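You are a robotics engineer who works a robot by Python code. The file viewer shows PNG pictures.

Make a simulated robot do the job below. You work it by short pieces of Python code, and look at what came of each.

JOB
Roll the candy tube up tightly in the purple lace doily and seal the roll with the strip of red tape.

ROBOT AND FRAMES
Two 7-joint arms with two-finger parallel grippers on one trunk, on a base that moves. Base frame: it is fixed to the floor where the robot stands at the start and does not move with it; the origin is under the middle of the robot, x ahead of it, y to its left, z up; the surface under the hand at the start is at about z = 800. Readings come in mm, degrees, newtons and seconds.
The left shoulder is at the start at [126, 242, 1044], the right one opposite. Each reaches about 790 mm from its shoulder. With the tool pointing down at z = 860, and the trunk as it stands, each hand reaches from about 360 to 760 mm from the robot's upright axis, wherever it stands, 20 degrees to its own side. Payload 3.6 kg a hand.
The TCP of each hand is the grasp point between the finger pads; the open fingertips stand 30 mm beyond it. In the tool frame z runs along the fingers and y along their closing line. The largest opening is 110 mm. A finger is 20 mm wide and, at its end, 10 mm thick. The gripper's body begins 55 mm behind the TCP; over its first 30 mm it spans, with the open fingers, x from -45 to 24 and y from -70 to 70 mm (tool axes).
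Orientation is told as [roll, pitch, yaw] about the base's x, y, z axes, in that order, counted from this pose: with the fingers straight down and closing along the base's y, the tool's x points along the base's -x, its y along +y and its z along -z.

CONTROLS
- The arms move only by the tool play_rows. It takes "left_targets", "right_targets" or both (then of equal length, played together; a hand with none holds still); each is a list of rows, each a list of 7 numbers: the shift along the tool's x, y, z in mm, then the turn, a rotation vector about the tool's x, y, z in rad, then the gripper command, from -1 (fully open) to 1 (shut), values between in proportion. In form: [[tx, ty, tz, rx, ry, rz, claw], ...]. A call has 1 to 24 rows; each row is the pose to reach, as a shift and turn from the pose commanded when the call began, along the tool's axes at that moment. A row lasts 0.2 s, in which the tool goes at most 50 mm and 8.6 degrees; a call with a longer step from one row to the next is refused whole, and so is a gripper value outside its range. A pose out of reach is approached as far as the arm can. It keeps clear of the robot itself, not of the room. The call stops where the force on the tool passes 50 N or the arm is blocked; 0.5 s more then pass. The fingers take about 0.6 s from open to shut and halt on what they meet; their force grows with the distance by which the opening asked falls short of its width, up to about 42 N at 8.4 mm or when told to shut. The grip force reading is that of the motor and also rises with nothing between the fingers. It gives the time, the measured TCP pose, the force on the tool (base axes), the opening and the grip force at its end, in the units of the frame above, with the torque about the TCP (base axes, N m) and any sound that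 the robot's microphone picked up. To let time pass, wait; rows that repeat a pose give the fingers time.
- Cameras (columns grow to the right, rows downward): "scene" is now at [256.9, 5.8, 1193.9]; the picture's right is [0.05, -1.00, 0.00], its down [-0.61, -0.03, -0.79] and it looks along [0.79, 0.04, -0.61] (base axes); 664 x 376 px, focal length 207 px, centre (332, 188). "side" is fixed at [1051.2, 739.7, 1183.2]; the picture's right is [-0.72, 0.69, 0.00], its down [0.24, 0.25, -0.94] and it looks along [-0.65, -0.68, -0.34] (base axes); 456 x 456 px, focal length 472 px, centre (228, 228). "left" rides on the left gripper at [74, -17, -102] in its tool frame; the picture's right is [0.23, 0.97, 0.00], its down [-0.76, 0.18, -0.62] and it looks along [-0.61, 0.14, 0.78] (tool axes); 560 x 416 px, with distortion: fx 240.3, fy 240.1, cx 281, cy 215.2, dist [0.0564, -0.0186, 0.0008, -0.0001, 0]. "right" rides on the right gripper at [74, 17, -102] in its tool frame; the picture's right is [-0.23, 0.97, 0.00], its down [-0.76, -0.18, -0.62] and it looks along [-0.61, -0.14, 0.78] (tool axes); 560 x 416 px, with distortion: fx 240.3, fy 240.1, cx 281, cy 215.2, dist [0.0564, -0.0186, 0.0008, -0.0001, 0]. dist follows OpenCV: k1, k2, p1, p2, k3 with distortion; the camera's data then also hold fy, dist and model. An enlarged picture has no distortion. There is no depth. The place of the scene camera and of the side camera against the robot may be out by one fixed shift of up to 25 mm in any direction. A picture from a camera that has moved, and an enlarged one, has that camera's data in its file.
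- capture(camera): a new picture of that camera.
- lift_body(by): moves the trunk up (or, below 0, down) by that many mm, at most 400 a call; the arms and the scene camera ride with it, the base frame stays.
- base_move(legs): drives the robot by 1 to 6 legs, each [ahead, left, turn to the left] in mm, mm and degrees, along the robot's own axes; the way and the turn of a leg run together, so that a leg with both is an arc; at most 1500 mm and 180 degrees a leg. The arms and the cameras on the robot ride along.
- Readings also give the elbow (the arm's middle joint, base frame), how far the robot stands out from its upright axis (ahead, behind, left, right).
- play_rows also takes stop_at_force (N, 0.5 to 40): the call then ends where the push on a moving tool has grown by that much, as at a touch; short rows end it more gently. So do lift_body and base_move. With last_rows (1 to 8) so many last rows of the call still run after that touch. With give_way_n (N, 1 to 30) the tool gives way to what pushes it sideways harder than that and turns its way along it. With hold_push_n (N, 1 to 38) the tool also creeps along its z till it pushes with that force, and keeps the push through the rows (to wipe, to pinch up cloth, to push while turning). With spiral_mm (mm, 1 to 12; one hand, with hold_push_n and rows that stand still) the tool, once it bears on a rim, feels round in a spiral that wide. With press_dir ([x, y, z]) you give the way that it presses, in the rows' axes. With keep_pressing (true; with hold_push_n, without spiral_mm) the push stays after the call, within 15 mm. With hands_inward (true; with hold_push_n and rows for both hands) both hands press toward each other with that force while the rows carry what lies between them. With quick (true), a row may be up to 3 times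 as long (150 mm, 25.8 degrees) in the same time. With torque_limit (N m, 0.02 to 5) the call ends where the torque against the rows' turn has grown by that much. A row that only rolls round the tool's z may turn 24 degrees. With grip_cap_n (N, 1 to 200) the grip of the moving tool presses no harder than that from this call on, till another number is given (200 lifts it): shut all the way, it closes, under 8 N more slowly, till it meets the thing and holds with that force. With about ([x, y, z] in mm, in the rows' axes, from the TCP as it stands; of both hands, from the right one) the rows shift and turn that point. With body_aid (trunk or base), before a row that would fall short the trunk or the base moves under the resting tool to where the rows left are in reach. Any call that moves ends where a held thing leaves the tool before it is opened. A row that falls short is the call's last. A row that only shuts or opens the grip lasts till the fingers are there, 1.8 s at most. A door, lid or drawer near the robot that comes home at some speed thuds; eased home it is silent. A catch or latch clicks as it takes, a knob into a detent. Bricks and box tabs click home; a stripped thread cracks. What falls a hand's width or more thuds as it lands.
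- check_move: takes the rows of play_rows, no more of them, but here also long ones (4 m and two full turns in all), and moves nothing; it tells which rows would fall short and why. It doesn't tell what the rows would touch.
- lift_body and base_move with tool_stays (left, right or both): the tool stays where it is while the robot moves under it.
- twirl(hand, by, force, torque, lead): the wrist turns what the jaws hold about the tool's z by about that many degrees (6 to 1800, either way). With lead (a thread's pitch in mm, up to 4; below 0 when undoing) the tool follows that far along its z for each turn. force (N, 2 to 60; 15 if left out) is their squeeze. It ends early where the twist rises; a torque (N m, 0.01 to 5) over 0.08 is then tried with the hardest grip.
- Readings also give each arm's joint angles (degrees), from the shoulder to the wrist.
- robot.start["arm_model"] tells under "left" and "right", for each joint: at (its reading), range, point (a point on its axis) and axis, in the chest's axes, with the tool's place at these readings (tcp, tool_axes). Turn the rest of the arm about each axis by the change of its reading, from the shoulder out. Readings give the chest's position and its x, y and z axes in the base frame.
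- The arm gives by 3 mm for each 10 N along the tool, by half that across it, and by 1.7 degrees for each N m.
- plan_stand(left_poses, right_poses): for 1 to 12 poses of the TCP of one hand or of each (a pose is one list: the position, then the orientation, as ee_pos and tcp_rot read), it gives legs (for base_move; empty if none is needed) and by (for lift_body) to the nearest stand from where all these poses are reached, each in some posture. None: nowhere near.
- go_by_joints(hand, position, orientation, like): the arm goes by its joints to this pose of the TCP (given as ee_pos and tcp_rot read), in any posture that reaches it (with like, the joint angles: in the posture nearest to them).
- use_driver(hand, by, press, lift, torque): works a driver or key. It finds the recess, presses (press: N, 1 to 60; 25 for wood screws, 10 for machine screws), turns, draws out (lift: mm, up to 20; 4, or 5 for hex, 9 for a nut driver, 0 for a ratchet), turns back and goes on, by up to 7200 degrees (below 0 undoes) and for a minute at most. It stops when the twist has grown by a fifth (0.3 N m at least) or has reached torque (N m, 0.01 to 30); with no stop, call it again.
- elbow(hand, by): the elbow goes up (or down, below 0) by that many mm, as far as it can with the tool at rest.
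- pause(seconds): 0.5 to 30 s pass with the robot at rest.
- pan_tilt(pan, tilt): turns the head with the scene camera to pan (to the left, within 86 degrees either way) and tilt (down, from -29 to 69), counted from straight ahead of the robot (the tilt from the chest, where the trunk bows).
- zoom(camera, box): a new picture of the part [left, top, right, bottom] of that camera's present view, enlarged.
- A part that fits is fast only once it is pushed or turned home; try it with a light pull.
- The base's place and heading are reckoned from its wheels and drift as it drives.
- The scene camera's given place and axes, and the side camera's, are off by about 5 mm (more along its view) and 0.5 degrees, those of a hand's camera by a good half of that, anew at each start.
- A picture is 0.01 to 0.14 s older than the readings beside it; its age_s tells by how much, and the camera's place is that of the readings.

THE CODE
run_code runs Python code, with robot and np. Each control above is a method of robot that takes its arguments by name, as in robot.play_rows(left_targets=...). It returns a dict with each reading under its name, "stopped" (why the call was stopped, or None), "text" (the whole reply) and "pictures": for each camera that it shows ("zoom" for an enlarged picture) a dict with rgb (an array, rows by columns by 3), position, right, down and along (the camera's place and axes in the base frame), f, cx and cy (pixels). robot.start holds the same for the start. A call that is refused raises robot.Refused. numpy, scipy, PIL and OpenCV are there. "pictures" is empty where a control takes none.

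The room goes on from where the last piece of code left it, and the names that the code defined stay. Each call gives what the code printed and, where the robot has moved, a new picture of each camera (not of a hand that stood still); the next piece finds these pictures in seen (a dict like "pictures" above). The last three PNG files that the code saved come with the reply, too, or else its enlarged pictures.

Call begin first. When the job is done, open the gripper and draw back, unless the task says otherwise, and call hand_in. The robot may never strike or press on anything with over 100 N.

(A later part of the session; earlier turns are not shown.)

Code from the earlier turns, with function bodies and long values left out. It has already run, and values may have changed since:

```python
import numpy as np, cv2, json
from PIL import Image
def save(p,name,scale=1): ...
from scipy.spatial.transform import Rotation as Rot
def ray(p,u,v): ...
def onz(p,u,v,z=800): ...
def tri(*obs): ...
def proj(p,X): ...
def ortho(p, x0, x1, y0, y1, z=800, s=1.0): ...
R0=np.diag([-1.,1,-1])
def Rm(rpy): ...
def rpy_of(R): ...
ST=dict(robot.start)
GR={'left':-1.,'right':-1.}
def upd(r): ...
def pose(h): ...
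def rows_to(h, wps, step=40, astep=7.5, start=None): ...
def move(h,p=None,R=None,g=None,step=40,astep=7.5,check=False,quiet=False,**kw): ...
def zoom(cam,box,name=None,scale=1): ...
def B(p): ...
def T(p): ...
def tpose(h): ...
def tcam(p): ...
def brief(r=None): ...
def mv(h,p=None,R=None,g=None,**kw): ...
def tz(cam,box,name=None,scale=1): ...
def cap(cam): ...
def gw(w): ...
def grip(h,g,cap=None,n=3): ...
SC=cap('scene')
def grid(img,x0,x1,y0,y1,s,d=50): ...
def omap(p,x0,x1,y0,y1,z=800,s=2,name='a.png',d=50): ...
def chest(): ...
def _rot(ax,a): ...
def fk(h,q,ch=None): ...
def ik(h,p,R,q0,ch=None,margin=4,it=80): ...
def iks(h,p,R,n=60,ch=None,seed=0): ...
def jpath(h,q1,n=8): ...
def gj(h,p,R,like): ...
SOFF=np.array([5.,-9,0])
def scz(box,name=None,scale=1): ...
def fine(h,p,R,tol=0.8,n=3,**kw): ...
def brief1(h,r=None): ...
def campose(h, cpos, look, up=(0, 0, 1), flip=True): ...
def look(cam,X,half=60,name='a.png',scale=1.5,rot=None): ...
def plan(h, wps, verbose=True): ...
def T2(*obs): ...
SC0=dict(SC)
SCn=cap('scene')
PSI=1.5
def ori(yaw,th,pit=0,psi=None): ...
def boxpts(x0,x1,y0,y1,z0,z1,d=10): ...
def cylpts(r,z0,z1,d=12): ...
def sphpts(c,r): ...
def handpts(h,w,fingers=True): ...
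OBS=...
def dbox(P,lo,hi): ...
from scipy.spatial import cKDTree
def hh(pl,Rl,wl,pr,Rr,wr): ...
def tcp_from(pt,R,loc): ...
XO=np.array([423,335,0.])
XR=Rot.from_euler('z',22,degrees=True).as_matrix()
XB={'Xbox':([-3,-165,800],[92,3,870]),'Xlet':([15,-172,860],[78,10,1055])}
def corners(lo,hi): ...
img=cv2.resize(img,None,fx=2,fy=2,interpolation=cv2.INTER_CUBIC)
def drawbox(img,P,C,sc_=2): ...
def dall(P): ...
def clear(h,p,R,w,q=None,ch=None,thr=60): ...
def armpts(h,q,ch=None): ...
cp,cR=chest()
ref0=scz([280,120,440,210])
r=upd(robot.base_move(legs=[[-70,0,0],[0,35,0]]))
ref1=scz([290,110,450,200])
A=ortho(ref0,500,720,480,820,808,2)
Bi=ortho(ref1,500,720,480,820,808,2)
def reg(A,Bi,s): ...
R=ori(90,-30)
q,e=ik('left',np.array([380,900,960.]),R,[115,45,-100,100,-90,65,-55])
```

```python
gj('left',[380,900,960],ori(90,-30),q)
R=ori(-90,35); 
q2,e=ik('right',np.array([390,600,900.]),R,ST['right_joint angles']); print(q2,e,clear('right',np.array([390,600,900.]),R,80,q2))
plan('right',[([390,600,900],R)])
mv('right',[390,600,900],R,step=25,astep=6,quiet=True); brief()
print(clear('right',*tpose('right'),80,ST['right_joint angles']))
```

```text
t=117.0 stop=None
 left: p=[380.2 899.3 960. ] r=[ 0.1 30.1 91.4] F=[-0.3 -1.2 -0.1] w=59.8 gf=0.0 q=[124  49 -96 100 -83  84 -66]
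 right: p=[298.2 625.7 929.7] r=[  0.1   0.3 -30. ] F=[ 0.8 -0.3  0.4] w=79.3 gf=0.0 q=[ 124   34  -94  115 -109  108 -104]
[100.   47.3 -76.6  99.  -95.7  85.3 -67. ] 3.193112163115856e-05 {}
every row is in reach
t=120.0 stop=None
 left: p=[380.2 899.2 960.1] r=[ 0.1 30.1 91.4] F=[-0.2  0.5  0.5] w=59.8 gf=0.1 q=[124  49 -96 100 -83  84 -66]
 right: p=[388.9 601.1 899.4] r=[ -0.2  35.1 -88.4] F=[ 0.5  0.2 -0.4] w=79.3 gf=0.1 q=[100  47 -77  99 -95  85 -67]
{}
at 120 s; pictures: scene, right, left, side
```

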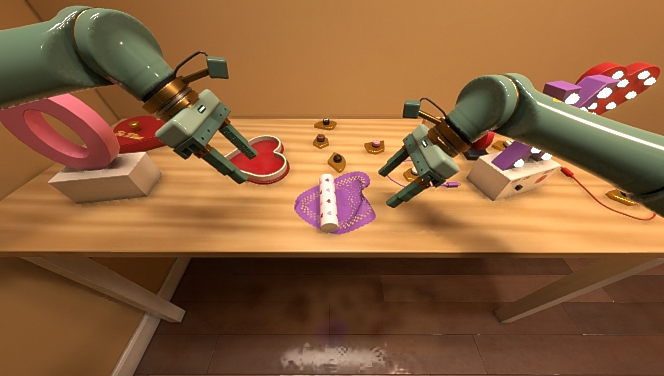

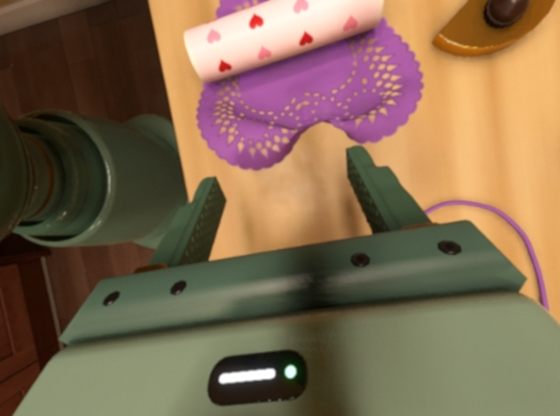

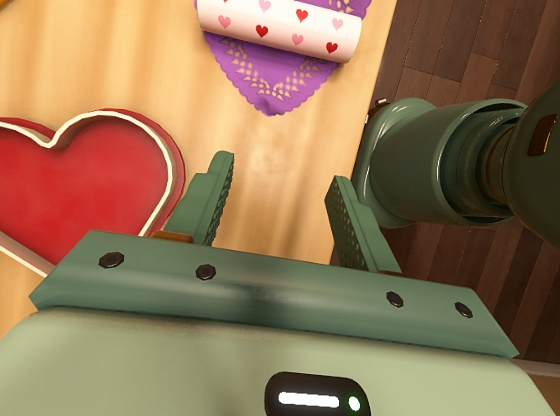

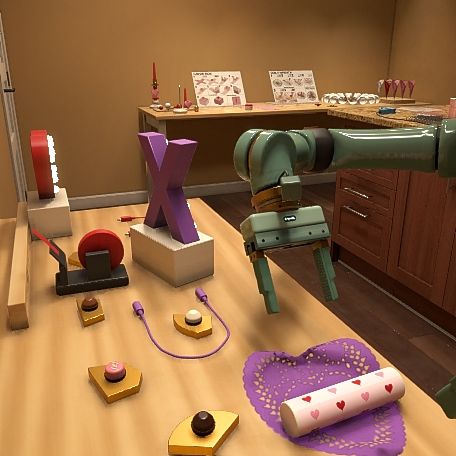

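```python
def tube_lines(c,yaw,r=20,L=151):
    u=np.array([np.cos(np.radians(yaw)),np.sin(np.radians(yaw)),0]); v=np.array([-u[1],u[0],0]); w=np.array([0,0,1.])
    t=np.linspace(0,2*np.pi,49)
    return [np.array(c)+s*u*L/2+r*(np.outer(np.cos(t),v)+np.outer(np.sin(t),w)) for s in(-1,1)]
def overlay(P,lines,name,scale=1.5,rot=0):
    img=cv2.resize(np.asarray(P['rgb']).astype(np.uint8),None,fx=scale,fy=scale,interpolation=cv2.INTER_CUBIC)
    for l in lines:
        uv=((proj(P,l)+.5)*scale-.5); cv2.polylines(img,[np.round(uv*16).astype(np.int32)],False,(0,255,255),1,cv2.LINE_AA,4)
    im=Image.fromarray(img)
    if rot: im=im.rotate(rot,expand=True)
    if name: im.save(name)
    return im
def paths(left=None,right=None,step=10,astep=5,hold=0,**kw):
    # each: list of (p,R,g) waypoints in table frame; same count when both are given
    W={h:w for h,w in(('left',left),('right',right)) if w}
    n=len(next(iter(W.values()))); cur={h:tpose(h) for h in W}; st=dict(cur); seq={h:[] for h in W}; gc={h:GR[h] for h in W}
    for i in range(n):
        seg={};m=1
        for h in W:
            p,R,g=(list(W[h][i])+[None])[:3]; pc,Rc=cur[h]
            p=pc if p is None else np.array(p,float); R=Rc if R is None else R; g=gc[h] if g is None else g
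            rv=Rot.from_matrix(Rc.T@R).as_rotvec(); seg[h]=(p,R,g,rv)
            m=max(m,int(np.ceil(max(np.linalg.norm(p-pc)/step,np.degrees(np.linalg.norm(rv))/astep)-1e-6)))
        for h in W:
            p,R,g,rv=seg[h]; pc,Rc=cur[h]
            for k in range(1,m+1):
                t=k/m; seq[h].append((pc+(p-pc)*t,Rc@Rot.from_rotvec(rv*t).as_matrix(),gc[h]+(g-gc[h])*t))
            cur[h]=(p,R); gc[h]=g
    for h in W: seq[h]+= [seq[h][-1]]*hold
    N=len(seq[h]); i=0
    while i<N:
        args={}
        for h in W:
            p0,R0_=st[h]
            args[h+'_targets']=[[float(x) for x in list(R0_.T@(p-p0))+list(Rot.from_matrix(R0_.T@R).as_rotvec())+[g]] for p,R,g in seq[h][i:i+24]]
        r=upd(robot.play_rows(**args,**kw))
        j=min(N,i+24)-1
        for h in W: st[h]=seq[h][j][:2]; GR[h]=float(seq[h][j][2])
        i+=24
        if r['stopped']: break
    if 'short' in r['text']: print([l for l in r['text'].split('\n') if 'short' in l])
    return r
def tip(h,loc=(10,0,30)):
    p,R=tpose(h); return p+R@np.array(loc,float)
def stat(*hs):
    print('t',ST['time_s'],'stop',ST['stopped'])
    for h in hs or('left','right'):
        p,R=tpose(h); th=np.degrees(np.arctan2(R[1,2],-R[2,2]))
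        print(f" {h}: tcp={p} +x corner={tip(h)} -x corner={tip(h,(-10,0,30))} th={th:.1f} F={T(ST[h+'_force'])} w={ST[h+'_grip_width']} gf={ST[h+'_grip_force']} q={np.round(ST[h+'_joint angles']).astype(int)}",clear(h,p,R,ST[h+'_grip_width'],ST[h+'_joint angles'],thr=25))
    print(' hands apart',round(hh(*tpose('left'),ST['left_grip_width'],*tpose('right'),ST['right_grip_width'])))
paths(left=[([410,860,900],ori(90,-35),gw(76))],right=[([410,620,895],ori(-90,40),gw(80))],step=20); stat()
PL=cap('left');PR=cap('right')
Image.fromarray(np.hstack([grid(ortho(P,300,530,600,850,821,2.4),300,530,600,850,2.4) for P in(PL,PR)])).save('a.png')
```

```text
t 121.7 stop None
 left: tcp=[410.7 859.7 900. ] +x corner=[411.5 834.4 881.1] -x corner=[411.  850.8 869.7] th=-34.9 F=[0.5 0.3 0.5] w=76.1 gf=0.1 q=[114  43 -95  94 -82  73 -65] {}
 right: tcp=[411.3 618.5 894.2] +x corner=[410.7 645.4 877.6] -x corner=[411.2 630.1 864.8] th=39.9 F=[-0.5 -0.1  0.8] w=79.3 gf=0.1 q=[ 98  44 -75  93 -93  82 -69] {}
 hands apart 189
at 122 s; pictures: scene, right, left, side, a.png
```

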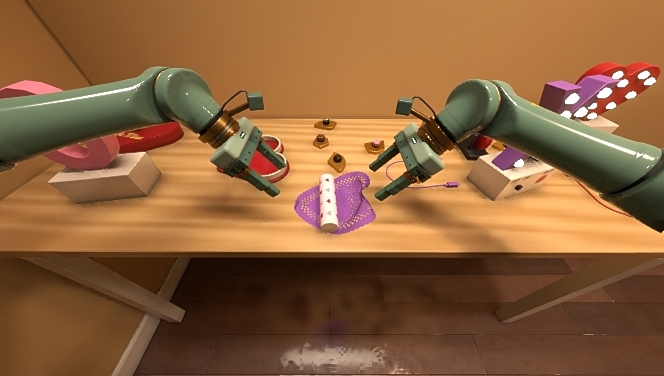

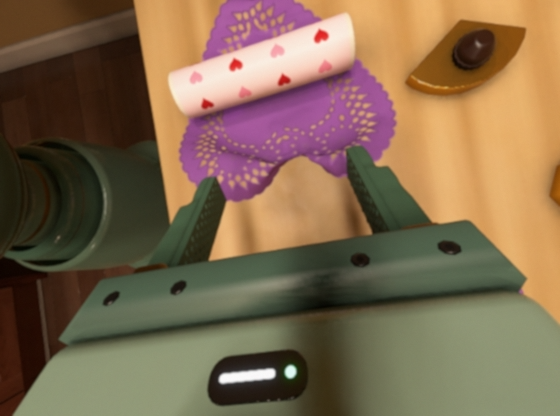

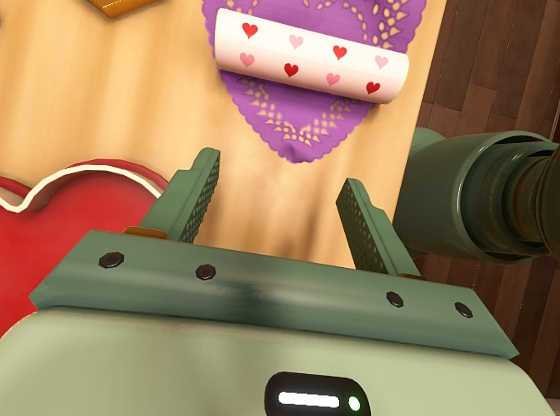

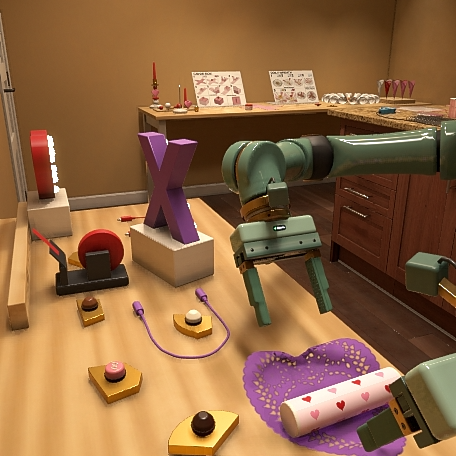

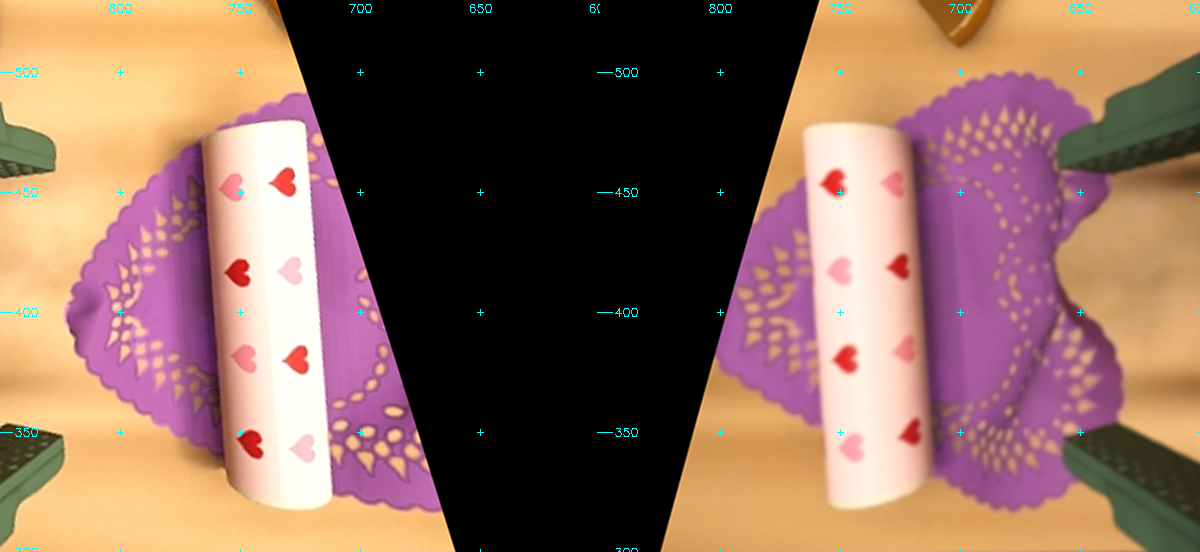

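```python
PSI=4.3
zs=look('scene',[410,670,815],45,'b.png')
zr=look('right',[410,665,815],130,'c.png',rot=0)
def pmask(P):
    im=np.asarray(P['rgb']).astype(int); m=((im[...,2]-im[...,1])>8).astype(np.uint8)
    m=cv2.morphologyEx(m,cv2.MORPH_CLOSE,np.ones((3,3),np.uint8))
    cs,_=cv2.findContours(m,cv2.RETR_EXTERNAL,cv2.CHAIN_APPROX_NONE); c=max(cs,key=cv2.contourArea)
    out=np.zeros_like(m); cv2.drawContours(out,[c],-1,1,-1); return out,c[:,0,:]
m1,c1=pmask(zr); m2,c2=pmask(zs)
for u,v in c1[::22]:
    zz_=np.arange(798,850,.5); X=np.array([onz(zr,u,v,z_) for z_ in zz_]); uv=np.round(proj(zs,X)).astype(int)
    ok=(uv[:,0]>=0)&(uv[:,0]<m2.shape[1])&(uv[:,1]>=0)&(uv[:,1]<m2.shape[0]); ins=np.zeros(len(X),int); ins[ok]=m2[uv[ok,1],uv[ok,0]]
    idx=np.nonzero(np.diff(ins))[0]
    if X[20,1]<700: print([X[i].round().tolist() for i in idx])
```

```text
[[327.0, 685.0, 831.0]]
[[325.0, 675.0, 834.0]]
[[326.0, 667.0, 833.0]]
[[328.0, 660.0, 830.0]]
[[333.0, 653.0, 830.0]]
[[336.0, 653.0, 826.0]]
[[340.0, 659.0, 812.0]]
[[346.0, 662.0, 804.0], [363.0, 650.0, 848.0]]
[[345.0, 652.0, 808.0], [358.0, 645.0, 840.0]]
[[350.0, 641.0, 813.0], [356.0, 639.0, 828.0]]
[]
[[363.0, 634.0, 804.0], [364.0, 634.0, 808.0]]
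[[374.0, 634.0, 810.0]]
[[384.0, 638.0, 810.0]]
[[393.0, 643.0, 815.0]]
[[401.0, 650.0, 820.0], [401.0, 650.0, 821.0], [401.0, 650.0, 822.0]]
[[408.0, 655.0, 825.0]]
[[417.0, 659.0, 826.0], [418.0, 653.0, 846.0]]
[[425.0, 660.0, 824.0], [425.0, 658.0, 830.0]]
[[433.0, 656.0, 810.0], [432.0, 652.0, 832.0]]
[[441.0, 653.0, 798.0], [440.0, 647.0, 824.0]]
[]
[[455.0, 638.0, 818.0], [455.0, 638.0, 818.0], [455.0, 638.0, 818.0], [454.0, 637.0, 824.0]]
[[460.0, 645.0, 804.0], [455.0, 639.0, 838.0]]
[[455.0, 645.0, 848.0]]
[]
[]
[[468.0, 652.0, 844.0]]
[[474.0, 646.0, 838.0]]
[[481.0, 644.0, 830.0]]
[[487.0, 651.0, 828.0]]
[[493.0, 659.0, 822.0]]
[[499.0, 667.0, 817.0]]
[[502.0, 675.0, 814.0]]
[[503.0, 683.0, 813.0]]
[[501.0, 691.0, 814.0]]
at 122 s; pictures: b.png, c.png
```

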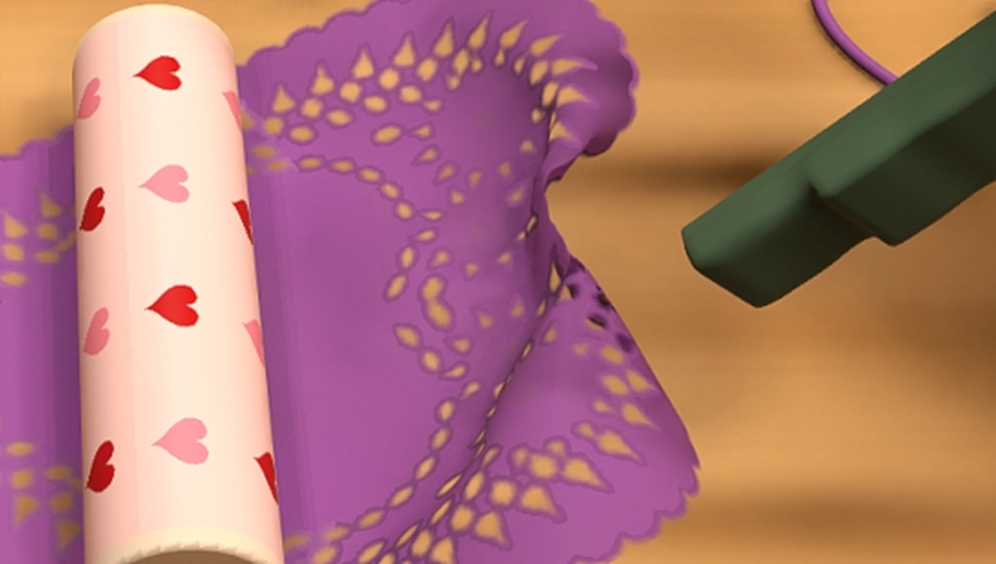

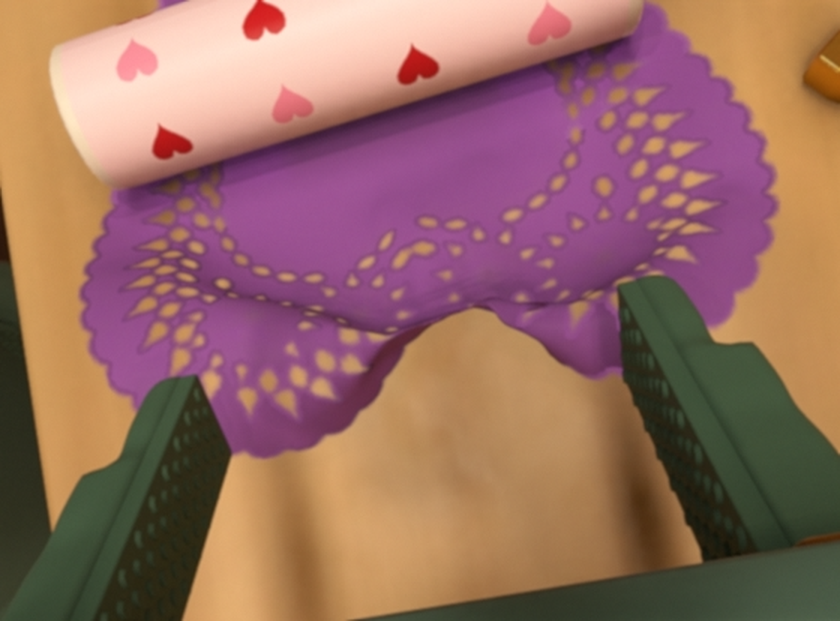

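```python
A0=404.   # a of the working plane at b=738
def W(h,b,z,th,da=0,loc=(10,0,30),g=None,pit=0):
    # waypoint: the given finger point (default +x corner) at (b,z) of the working plane
    R=ori(-90 if h=='right' else 90,th,pit)
    u=np.array([np.cos(np.radians(PSI)),np.sin(np.radians(PSI)),0]); v=np.array([-u[1],u[0],0])
    pt=np.array([A0,738,0])+u*da+v*(b-738)+[0,0,z]
    return (tcp_from(pt,R,loc),R,g)
def bz(X):
    u=np.array([np.cos(np.radians(PSI)),np.sin(np.radians(PSI)),0]); v=np.array([-u[1],u[0],0]); d=np.array(X)-[A0,738,0]
    return np.array([d@u,738+d@v,d[2]])
def stat(*hs):
    print('t',ST['time_s'],'stop',ST['stopped'])
    for h in hs or('left','right'):
        p,R=tpose(h); th=np.degrees(np.arctan2(R[1,2],-R[2,2]))
        print(f" {h}: +x corner={bz(tip(h))} -x corner={bz(tip(h,(-10,0,30)))} th={th:.1f} F={T(ST[h+'_force'])} w={ST[h+'_grip_width']} gf={ST[h+'_grip_force']} q={np.round(ST[h+'_joint angles']).astype(int)}",clear(h,p,R,ST[h+'_grip_width'],ST[h+'_joint angles'],thr=25))
    print(' hands apart',round(hh(*tpose('left'),ST['left_grip_width'],*tpose('right'),ST['right_grip_width'])))
def pre(h,w,width):
    q,e=ik(h,w[0],w[1],ST[h+'_joint angles']); print(h,q.round(),round(e,4),clear(h,w[0],w[1],width,q))
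pre('left',W('left',760,820,-45,-2),60); pre('right',W('right',618,815.5,40,-4),104)
print(hh(*W('left',760,820,-45,-2)[:2],60,*W('right',745.4,850,30,-2)[:2],90))
paths(left=[W('left',775,845,-45,-3,g=gw(60))],right=[W('right',615,835,40,-4,g=gw(104))],step=15); stat()
```

```text
left [101.  38. -93.  97. -83.  52. -54.] 0.0 {'heartbox': 24, 'tab': 22}
right [ 91.  46. -77.  90. -91.  79. -80.] 0.0003 {'choc2': 24, 'cable': 9, 'Xlet': 50, 'tab': 20}
31.9432482912202
t 123.2 stop None
 left: +x corner=[ -3.9 777.5 845.6] -x corner=[ -4.  791.6 831.4] th=-45.0 F=[ 0.2  0.1 -0.1] w=60.3 gf=0.1 q=[103  42 -92  99 -82  56 -54] {}
 right: +x corner=[ -2.8 614.4 835.4] -x corner=[ -2.8 599.  822.6] th=39.9 F=[-0.2  0.2 -1.1] w=103.6 gf=0.0 q=[ 93  46 -76  90 -91  82 -80] {'cable': 20}
 hands apart 164
at 123 s; pictures: scene, right, left, side
```

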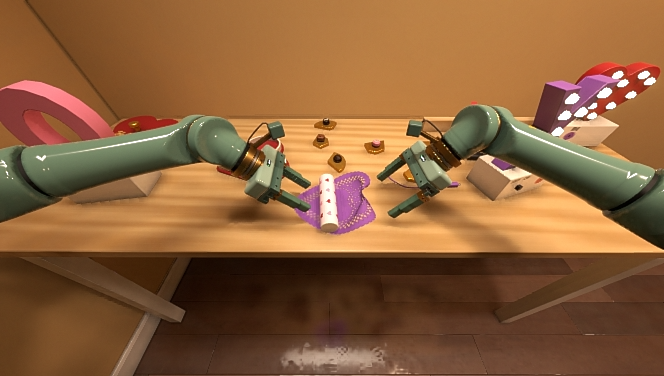

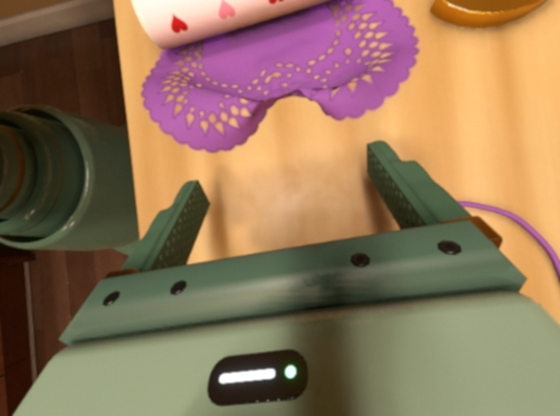

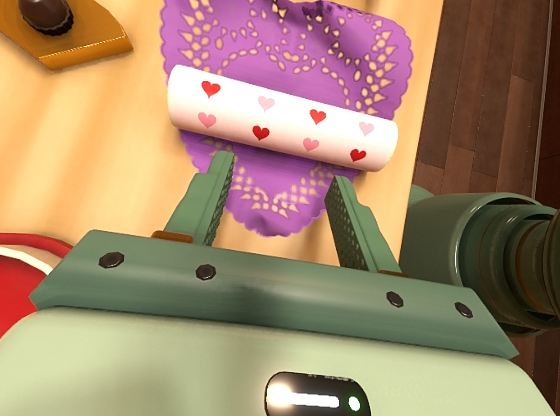

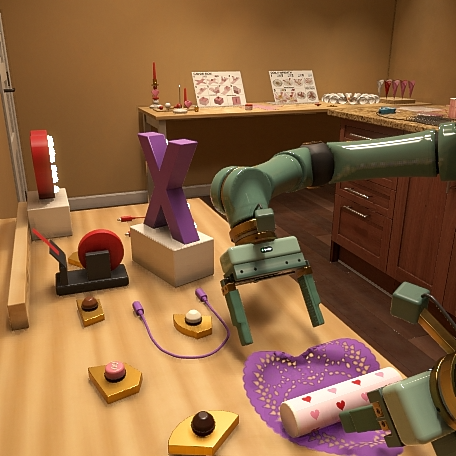

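```python
def views(X=None,sc_half=50,side=True):
    X=[A0,725,825] if X is None else X
    global VS,VL,VR,VD
    VS=look('scene',X,sc_half,'a.png',1.5)
    VL=look('left',X,150,None); VR=look('right',X,150,None)
    a=Image.fromarray(np.asarray(VL['rgb']).astype(np.uint8)).rotate(-90,expand=True); b=Image.fromarray(np.asarray(VR['rgb']).astype(np.uint8)).rotate(90,expand=True)
    a=Image.fromarray(np.asarray(VL['rgb']).astype(np.uint8)).rotate(90,expand=True) if False else a
    im=Image.fromarray(np.hstack([np.asarray(a),np.asarray(b)])); im.resize((int(im.width*1.3),int(im.height*1.3)),Image.LANCZOS).save('b.png')
    if side: VD=tz('side',[250,296,410,456],'c.png',1.6)
paths(left=[W('left',763,822,-45,-3)],right=[W('right',620,817,40,-4)],step=6,stop_at_force=5); stat()
paths(left=[W('left',760,820,-45,-3)],right=[W('right',622,815.5,40,-4)],step=6,stop_at_force=5); stat()
paths(right=[W('right',652,815.5,40,-4)],step=5,stop_at_force=5); stat('right')
views([A0,700,820],60)
```

```text
t 124.8 stop None
 left: +x corner=[ -2.8 762.  820.8] -x corner=[ -2.8 776.1 806.6] th=-45.0 F=[ 0.5 -0.9 -0.6] w=60.3 gf=0.0 q=[100  39 -92  97 -84  53 -54] {'tab': 22}
 right: +x corner=[ -5.2 618.9 816.4] -x corner=[ -5.1 603.6 803.5] th=40.0 F=[-0.2  0.1  0.9] w=103.6 gf=0.0 q=[ 91  45 -77  90 -91  80 -80] {'cable': 10, 'tab': 21}
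 hands apart 143
t 125.5 stop None
 left: +x corner=[ -3.6 759.4 819.5] -x corner=[ -3.6 773.6 805.4] th=-44.7 F=[-0.7 -0.2 -0.8] w=60.3 gf=0.0 q=[100  38 -92  97 -84  53 -54] {'tab': 21}
 right: +x corner=[ -2.2 622.1 817.3] -x corner=[ -2.3 606.7 804.5] th=39.9 F=[ 0.1 -0.5 -0.4] w=103.6 gf=0.0 q=[ 91  45 -77  90 -92  79 -79] {'cable': 13, 'tab': 22}
 hands apart 138
t 127.3 stop None
 right: +x corner=[ -4.9 653.2 813.7] -x corner=[ -4.7 637.9 800.9] th=39.8 F=[ 0.7 -0.9 -0.5] w=103.6 gf=0.0 q=[ 91  42 -77  91 -94  77 -75] {'tab': 18}
 hands apart 107
at 127 s; pictures: scene, right, left, side, a.png, b.png, c.png
```

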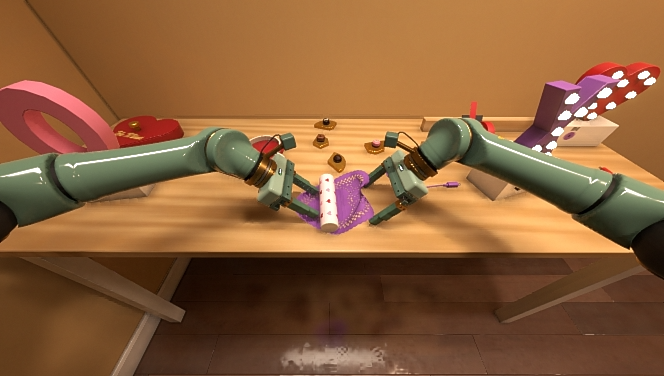

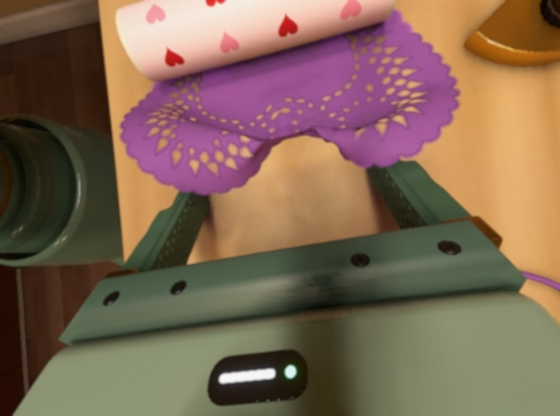

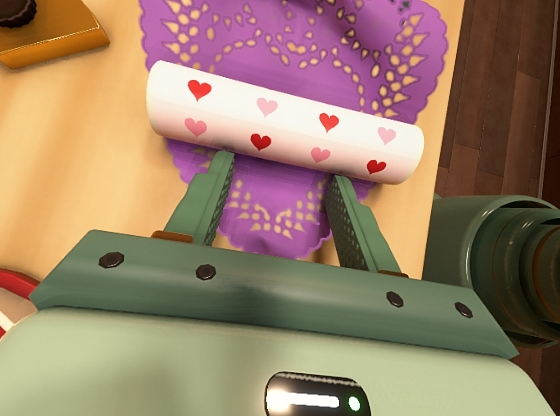

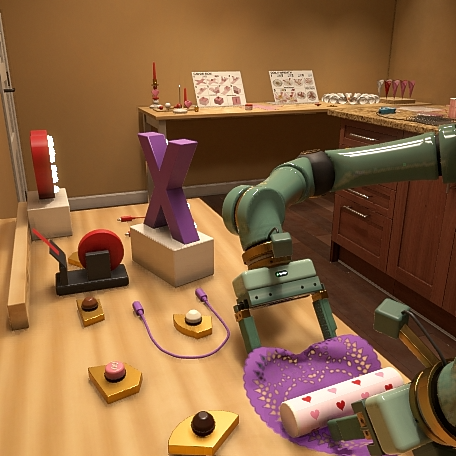

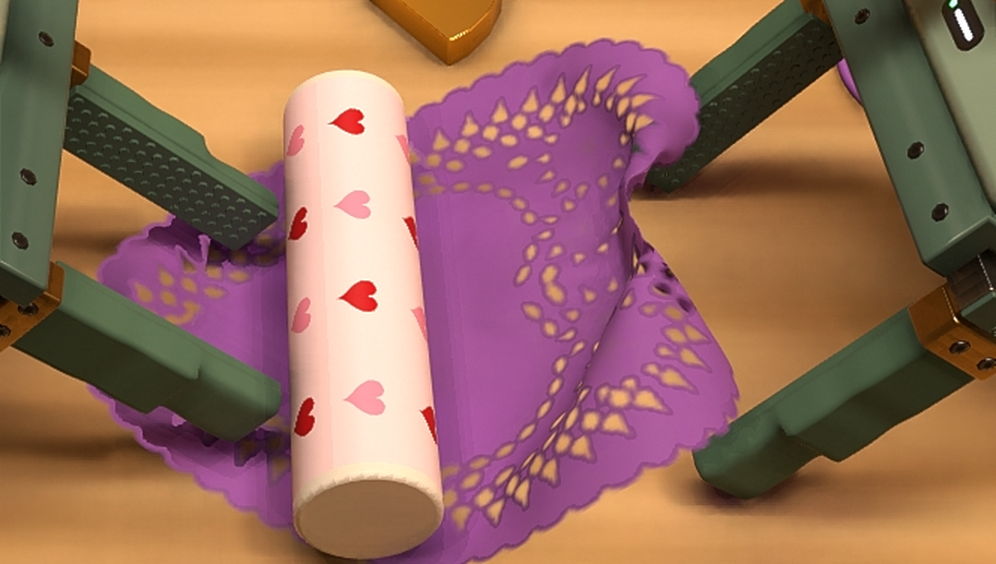

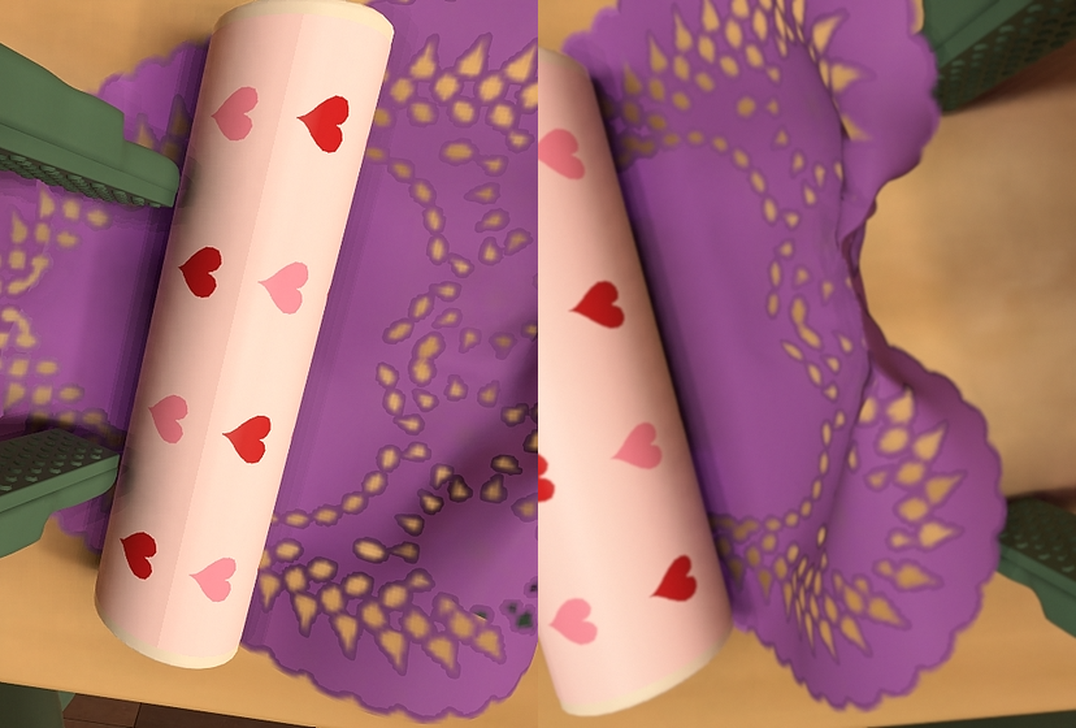

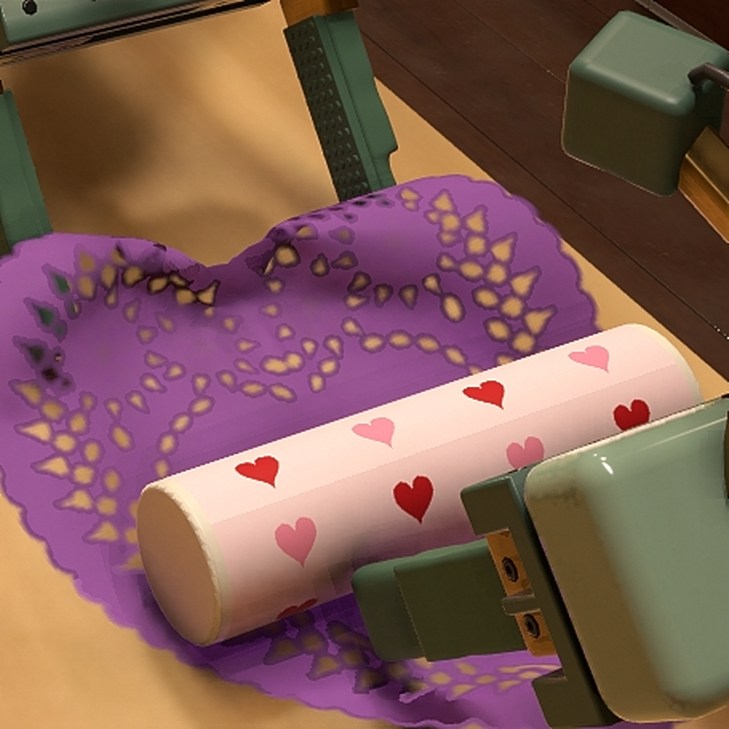

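```python
paths(right=[W('right',664,818,42,-3),W('right',676,832,45,-3),W('right',688,846,45,-2,g=gw(98)),W('right',703,857,45,-2,g=gw(92))],step=5); stat('right')
views([A0,710,830],60)
```

```text
t 130.6 stop None
 right: +x corner=[ -3.4 700.8 857.5] -x corner=[ -3.5 686.6 843.3] th=44.9 F=[ 0.6  0.2 -0.2] w=92.3 gf=0.1 q=[ 92  37 -74  91 -92  76 -69] {}
 hands apart 71
at 131 s; pictures: scene, right, side, a.png, b.png, c.png
```

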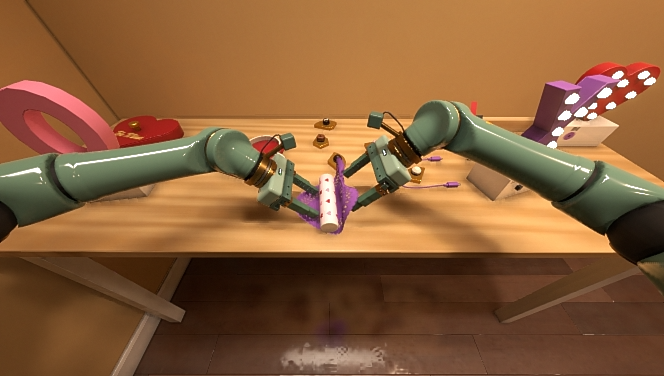

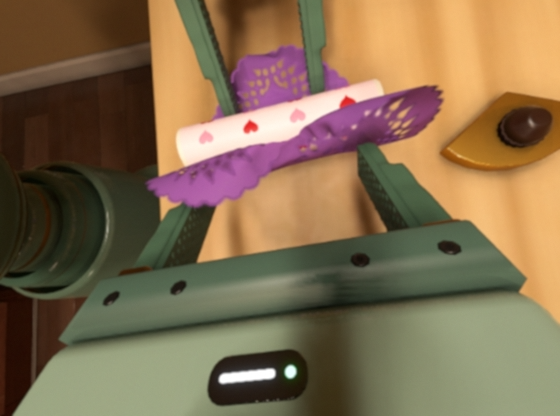

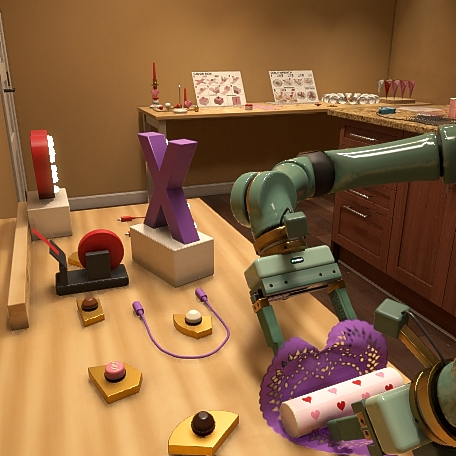

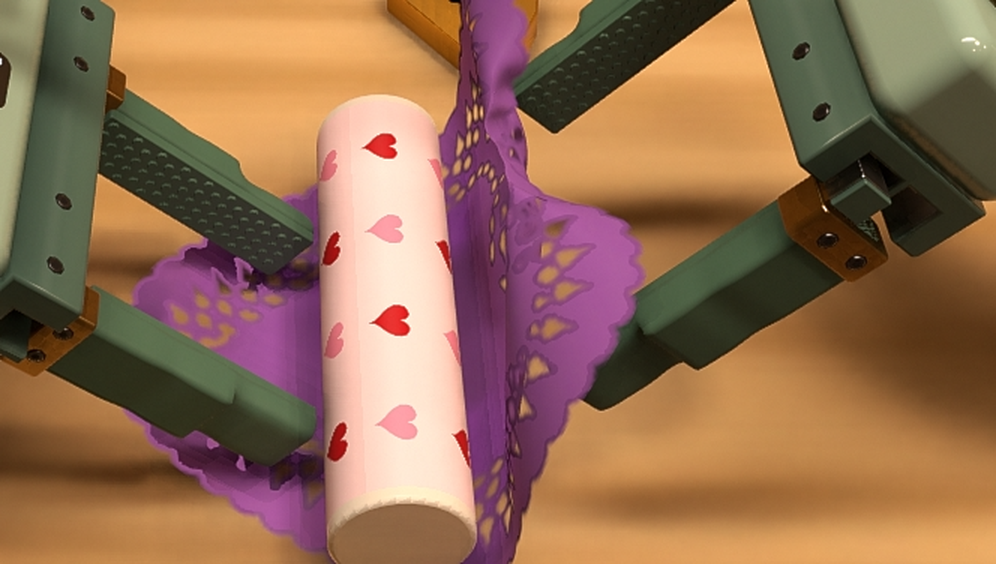

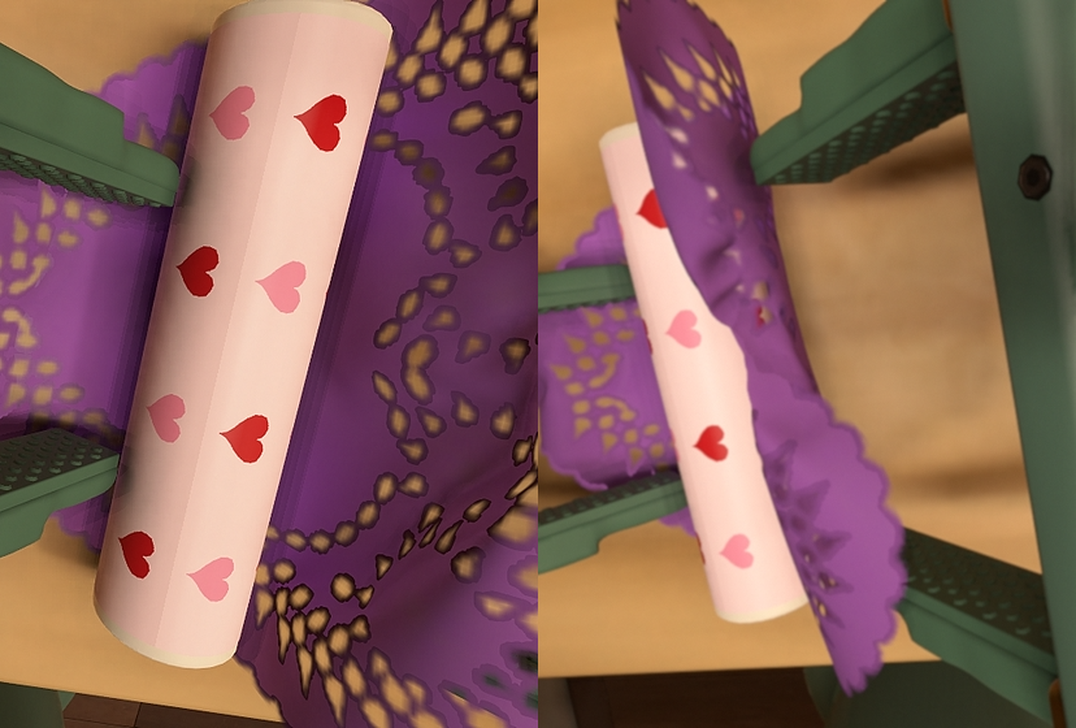

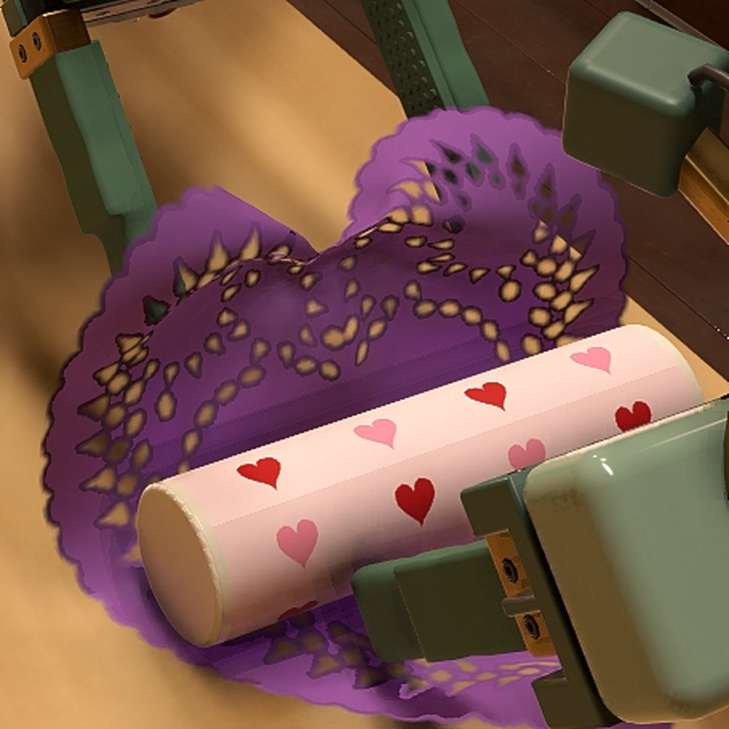

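```python
paths(right=[W('right',718,862,42,-2),W('right',732,859,36,-2,g=gw(86)),W('right',739,853,30,-2,g=gw(84))],step=5); stat('right')
paths(right=[W('right',742.5,845,30,-2)],step=1.5,stop_at_force=3); stat()
views([A0,738,830],55)
```

```text
t 133.1 stop None
 right: +x corner=[ -2.  740.4 852.7] -x corner=[ -2.  723.1 842.7] th=29.9 F=[-0.6  1.1 -0.4] w=83.5 gf=0.2 q=[ 102   27  -83   89 -102   82  -58] {}
 hands apart 38
t 134.8 stop None
 left: +x corner=[ -5.  760.4 818.7] -x corner=[ -4.9 774.6 804.6] th=-44.7 F=[0.1 1.1 0.4] w=60.3 gf=0.3 q=[100  38 -92  97 -84  53 -54] {'tab': 20}
 right: +x corner=[  0.5 743.2 845.4] -x corner=[  0.5 726.  835.4] th=30.2 F=[-0.7 -1.8  1.4] w=83.5 gf=0.0 q=[ 102   26  -83   88 -102   82  -58] {}
 hands apart 31
at 137 s; pictures: scene, right, side, a.png, b.png, c.png
```

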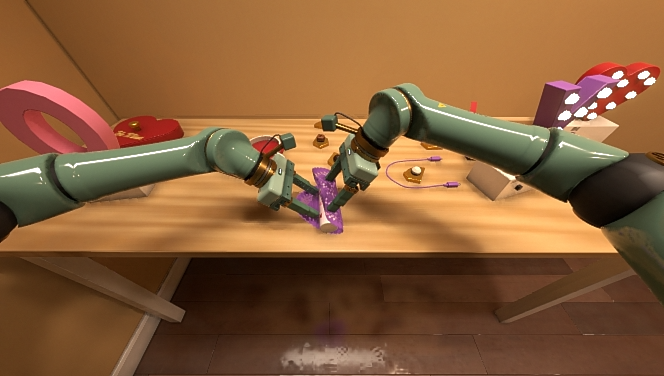

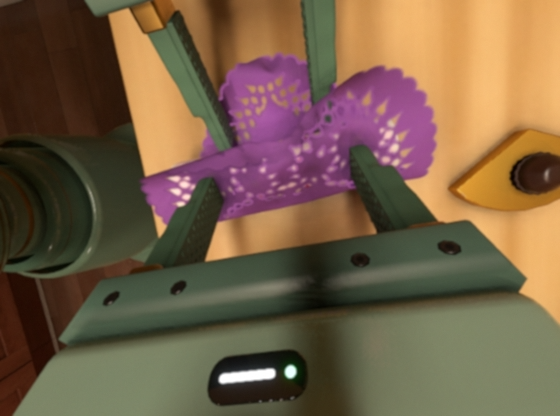

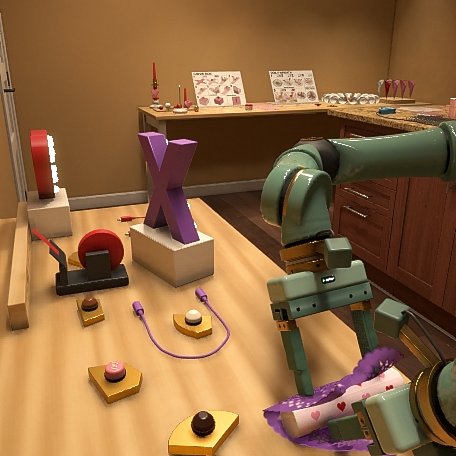

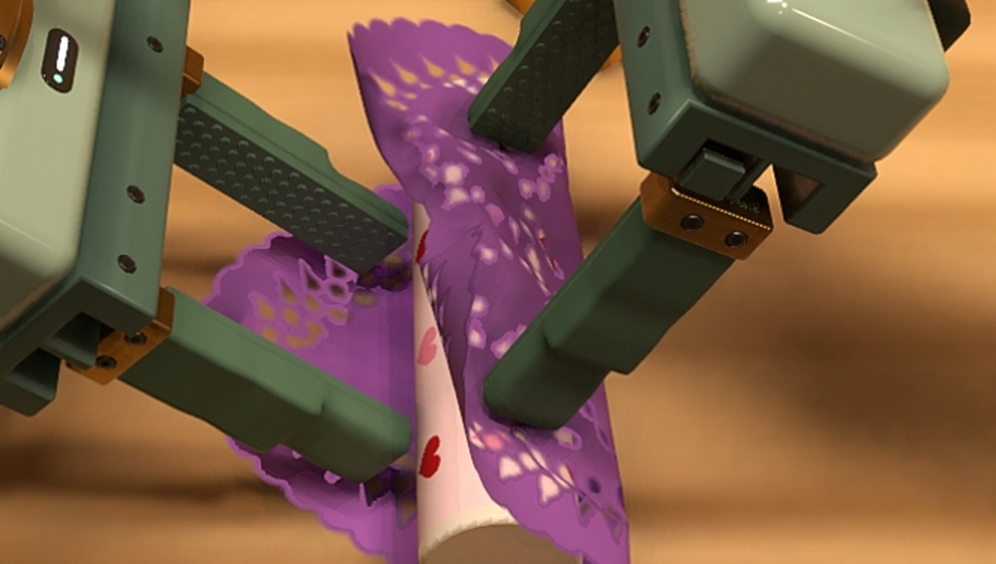

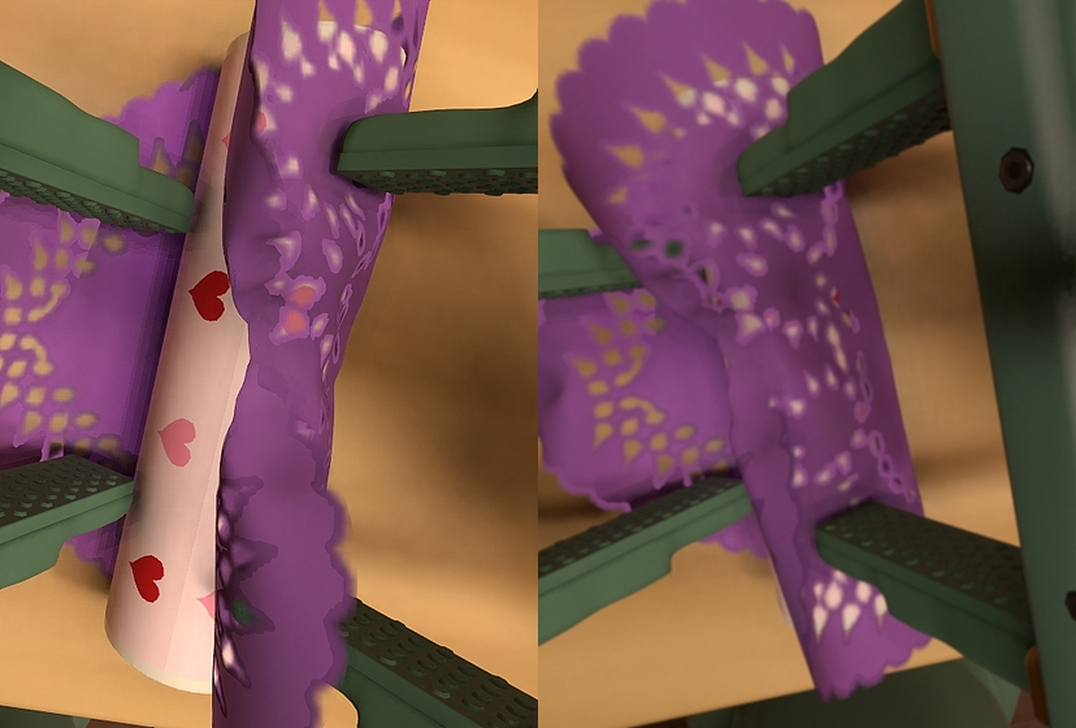

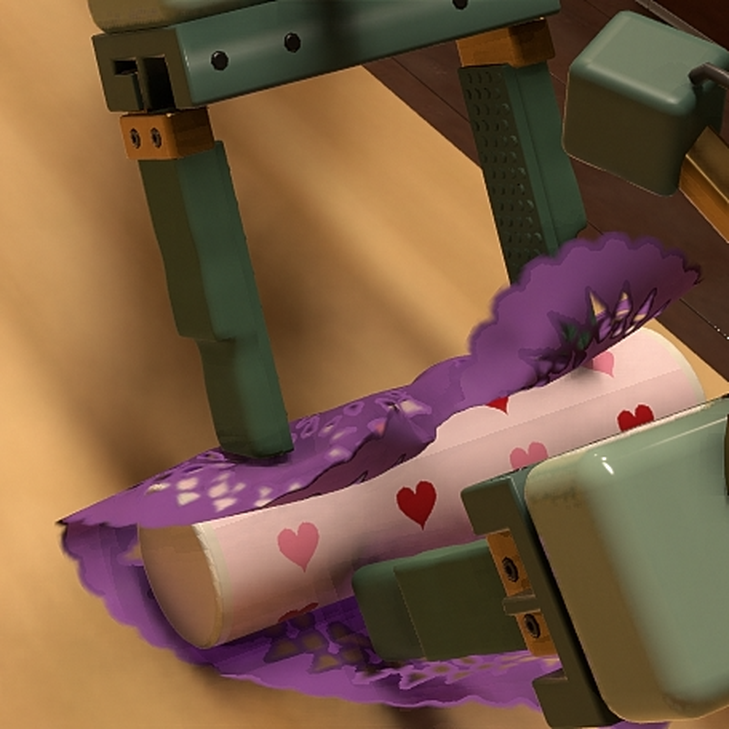

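```python
LO=(-10,0,30)
print(hh(*W('left',761,821,-50,-6)[:2],60,*W('right',754,840.5,35,-1,LO)[:2],84)); pre('left',W('left',761,821,-50,-6),60)
paths(left=[W('left',760.5,822,-50,-6)],right=[W('right',725.5,837.5,35,-1,LO)],step=3,astep=2); stat()
paths(right=[W('right',b,z,35,-1,LO) for b,z in((730,841.5),(736,844),(742,844.5),(749,843.3))],step=2.5,stop_at_force=6); stat('right')
views([A0,745,830],55)
```

```text
15.959414942087545
left [ 96.  40. -90.  98. -80.  50. -57.] 0.0001 {'heartbox': 24, 'tab': 20}
t 137.8 stop None
 left: +x corner=[ -4.7 759.8 822.6] -x corner=[ -4.8 772.6 807.3] th=-49.8 F=[-0.  -0.8  0.3] w=60.3 gf=0.0 q=[ 96  40 -89  98 -80  50 -57] {'heartbox': 24, 'tab': 21}
 right: +x corner=[ -2.3 741.7 849.5] -x corner=[ -2.3 725.3 838.1] th=34.8 F=[0.5 0.  0.5] w=83.5 gf=0.0 q=[  99   29  -80   90 -100   79  -59] {}
 hands apart 32
t 140.5 stop None
 right: +x corner=[ -0.8 764.2 854.5] -x corner=[ -0.9 747.8 843.1] th=34.8 F=[ 1.1  0.2 -0.1] w=83.5 gf=0.0 q=[ 100   25  -80   88 -100   79  -57] {}
 hands apart 20
at 141 s; pictures: scene, right, left, side, a.png, b.png, c.png
```

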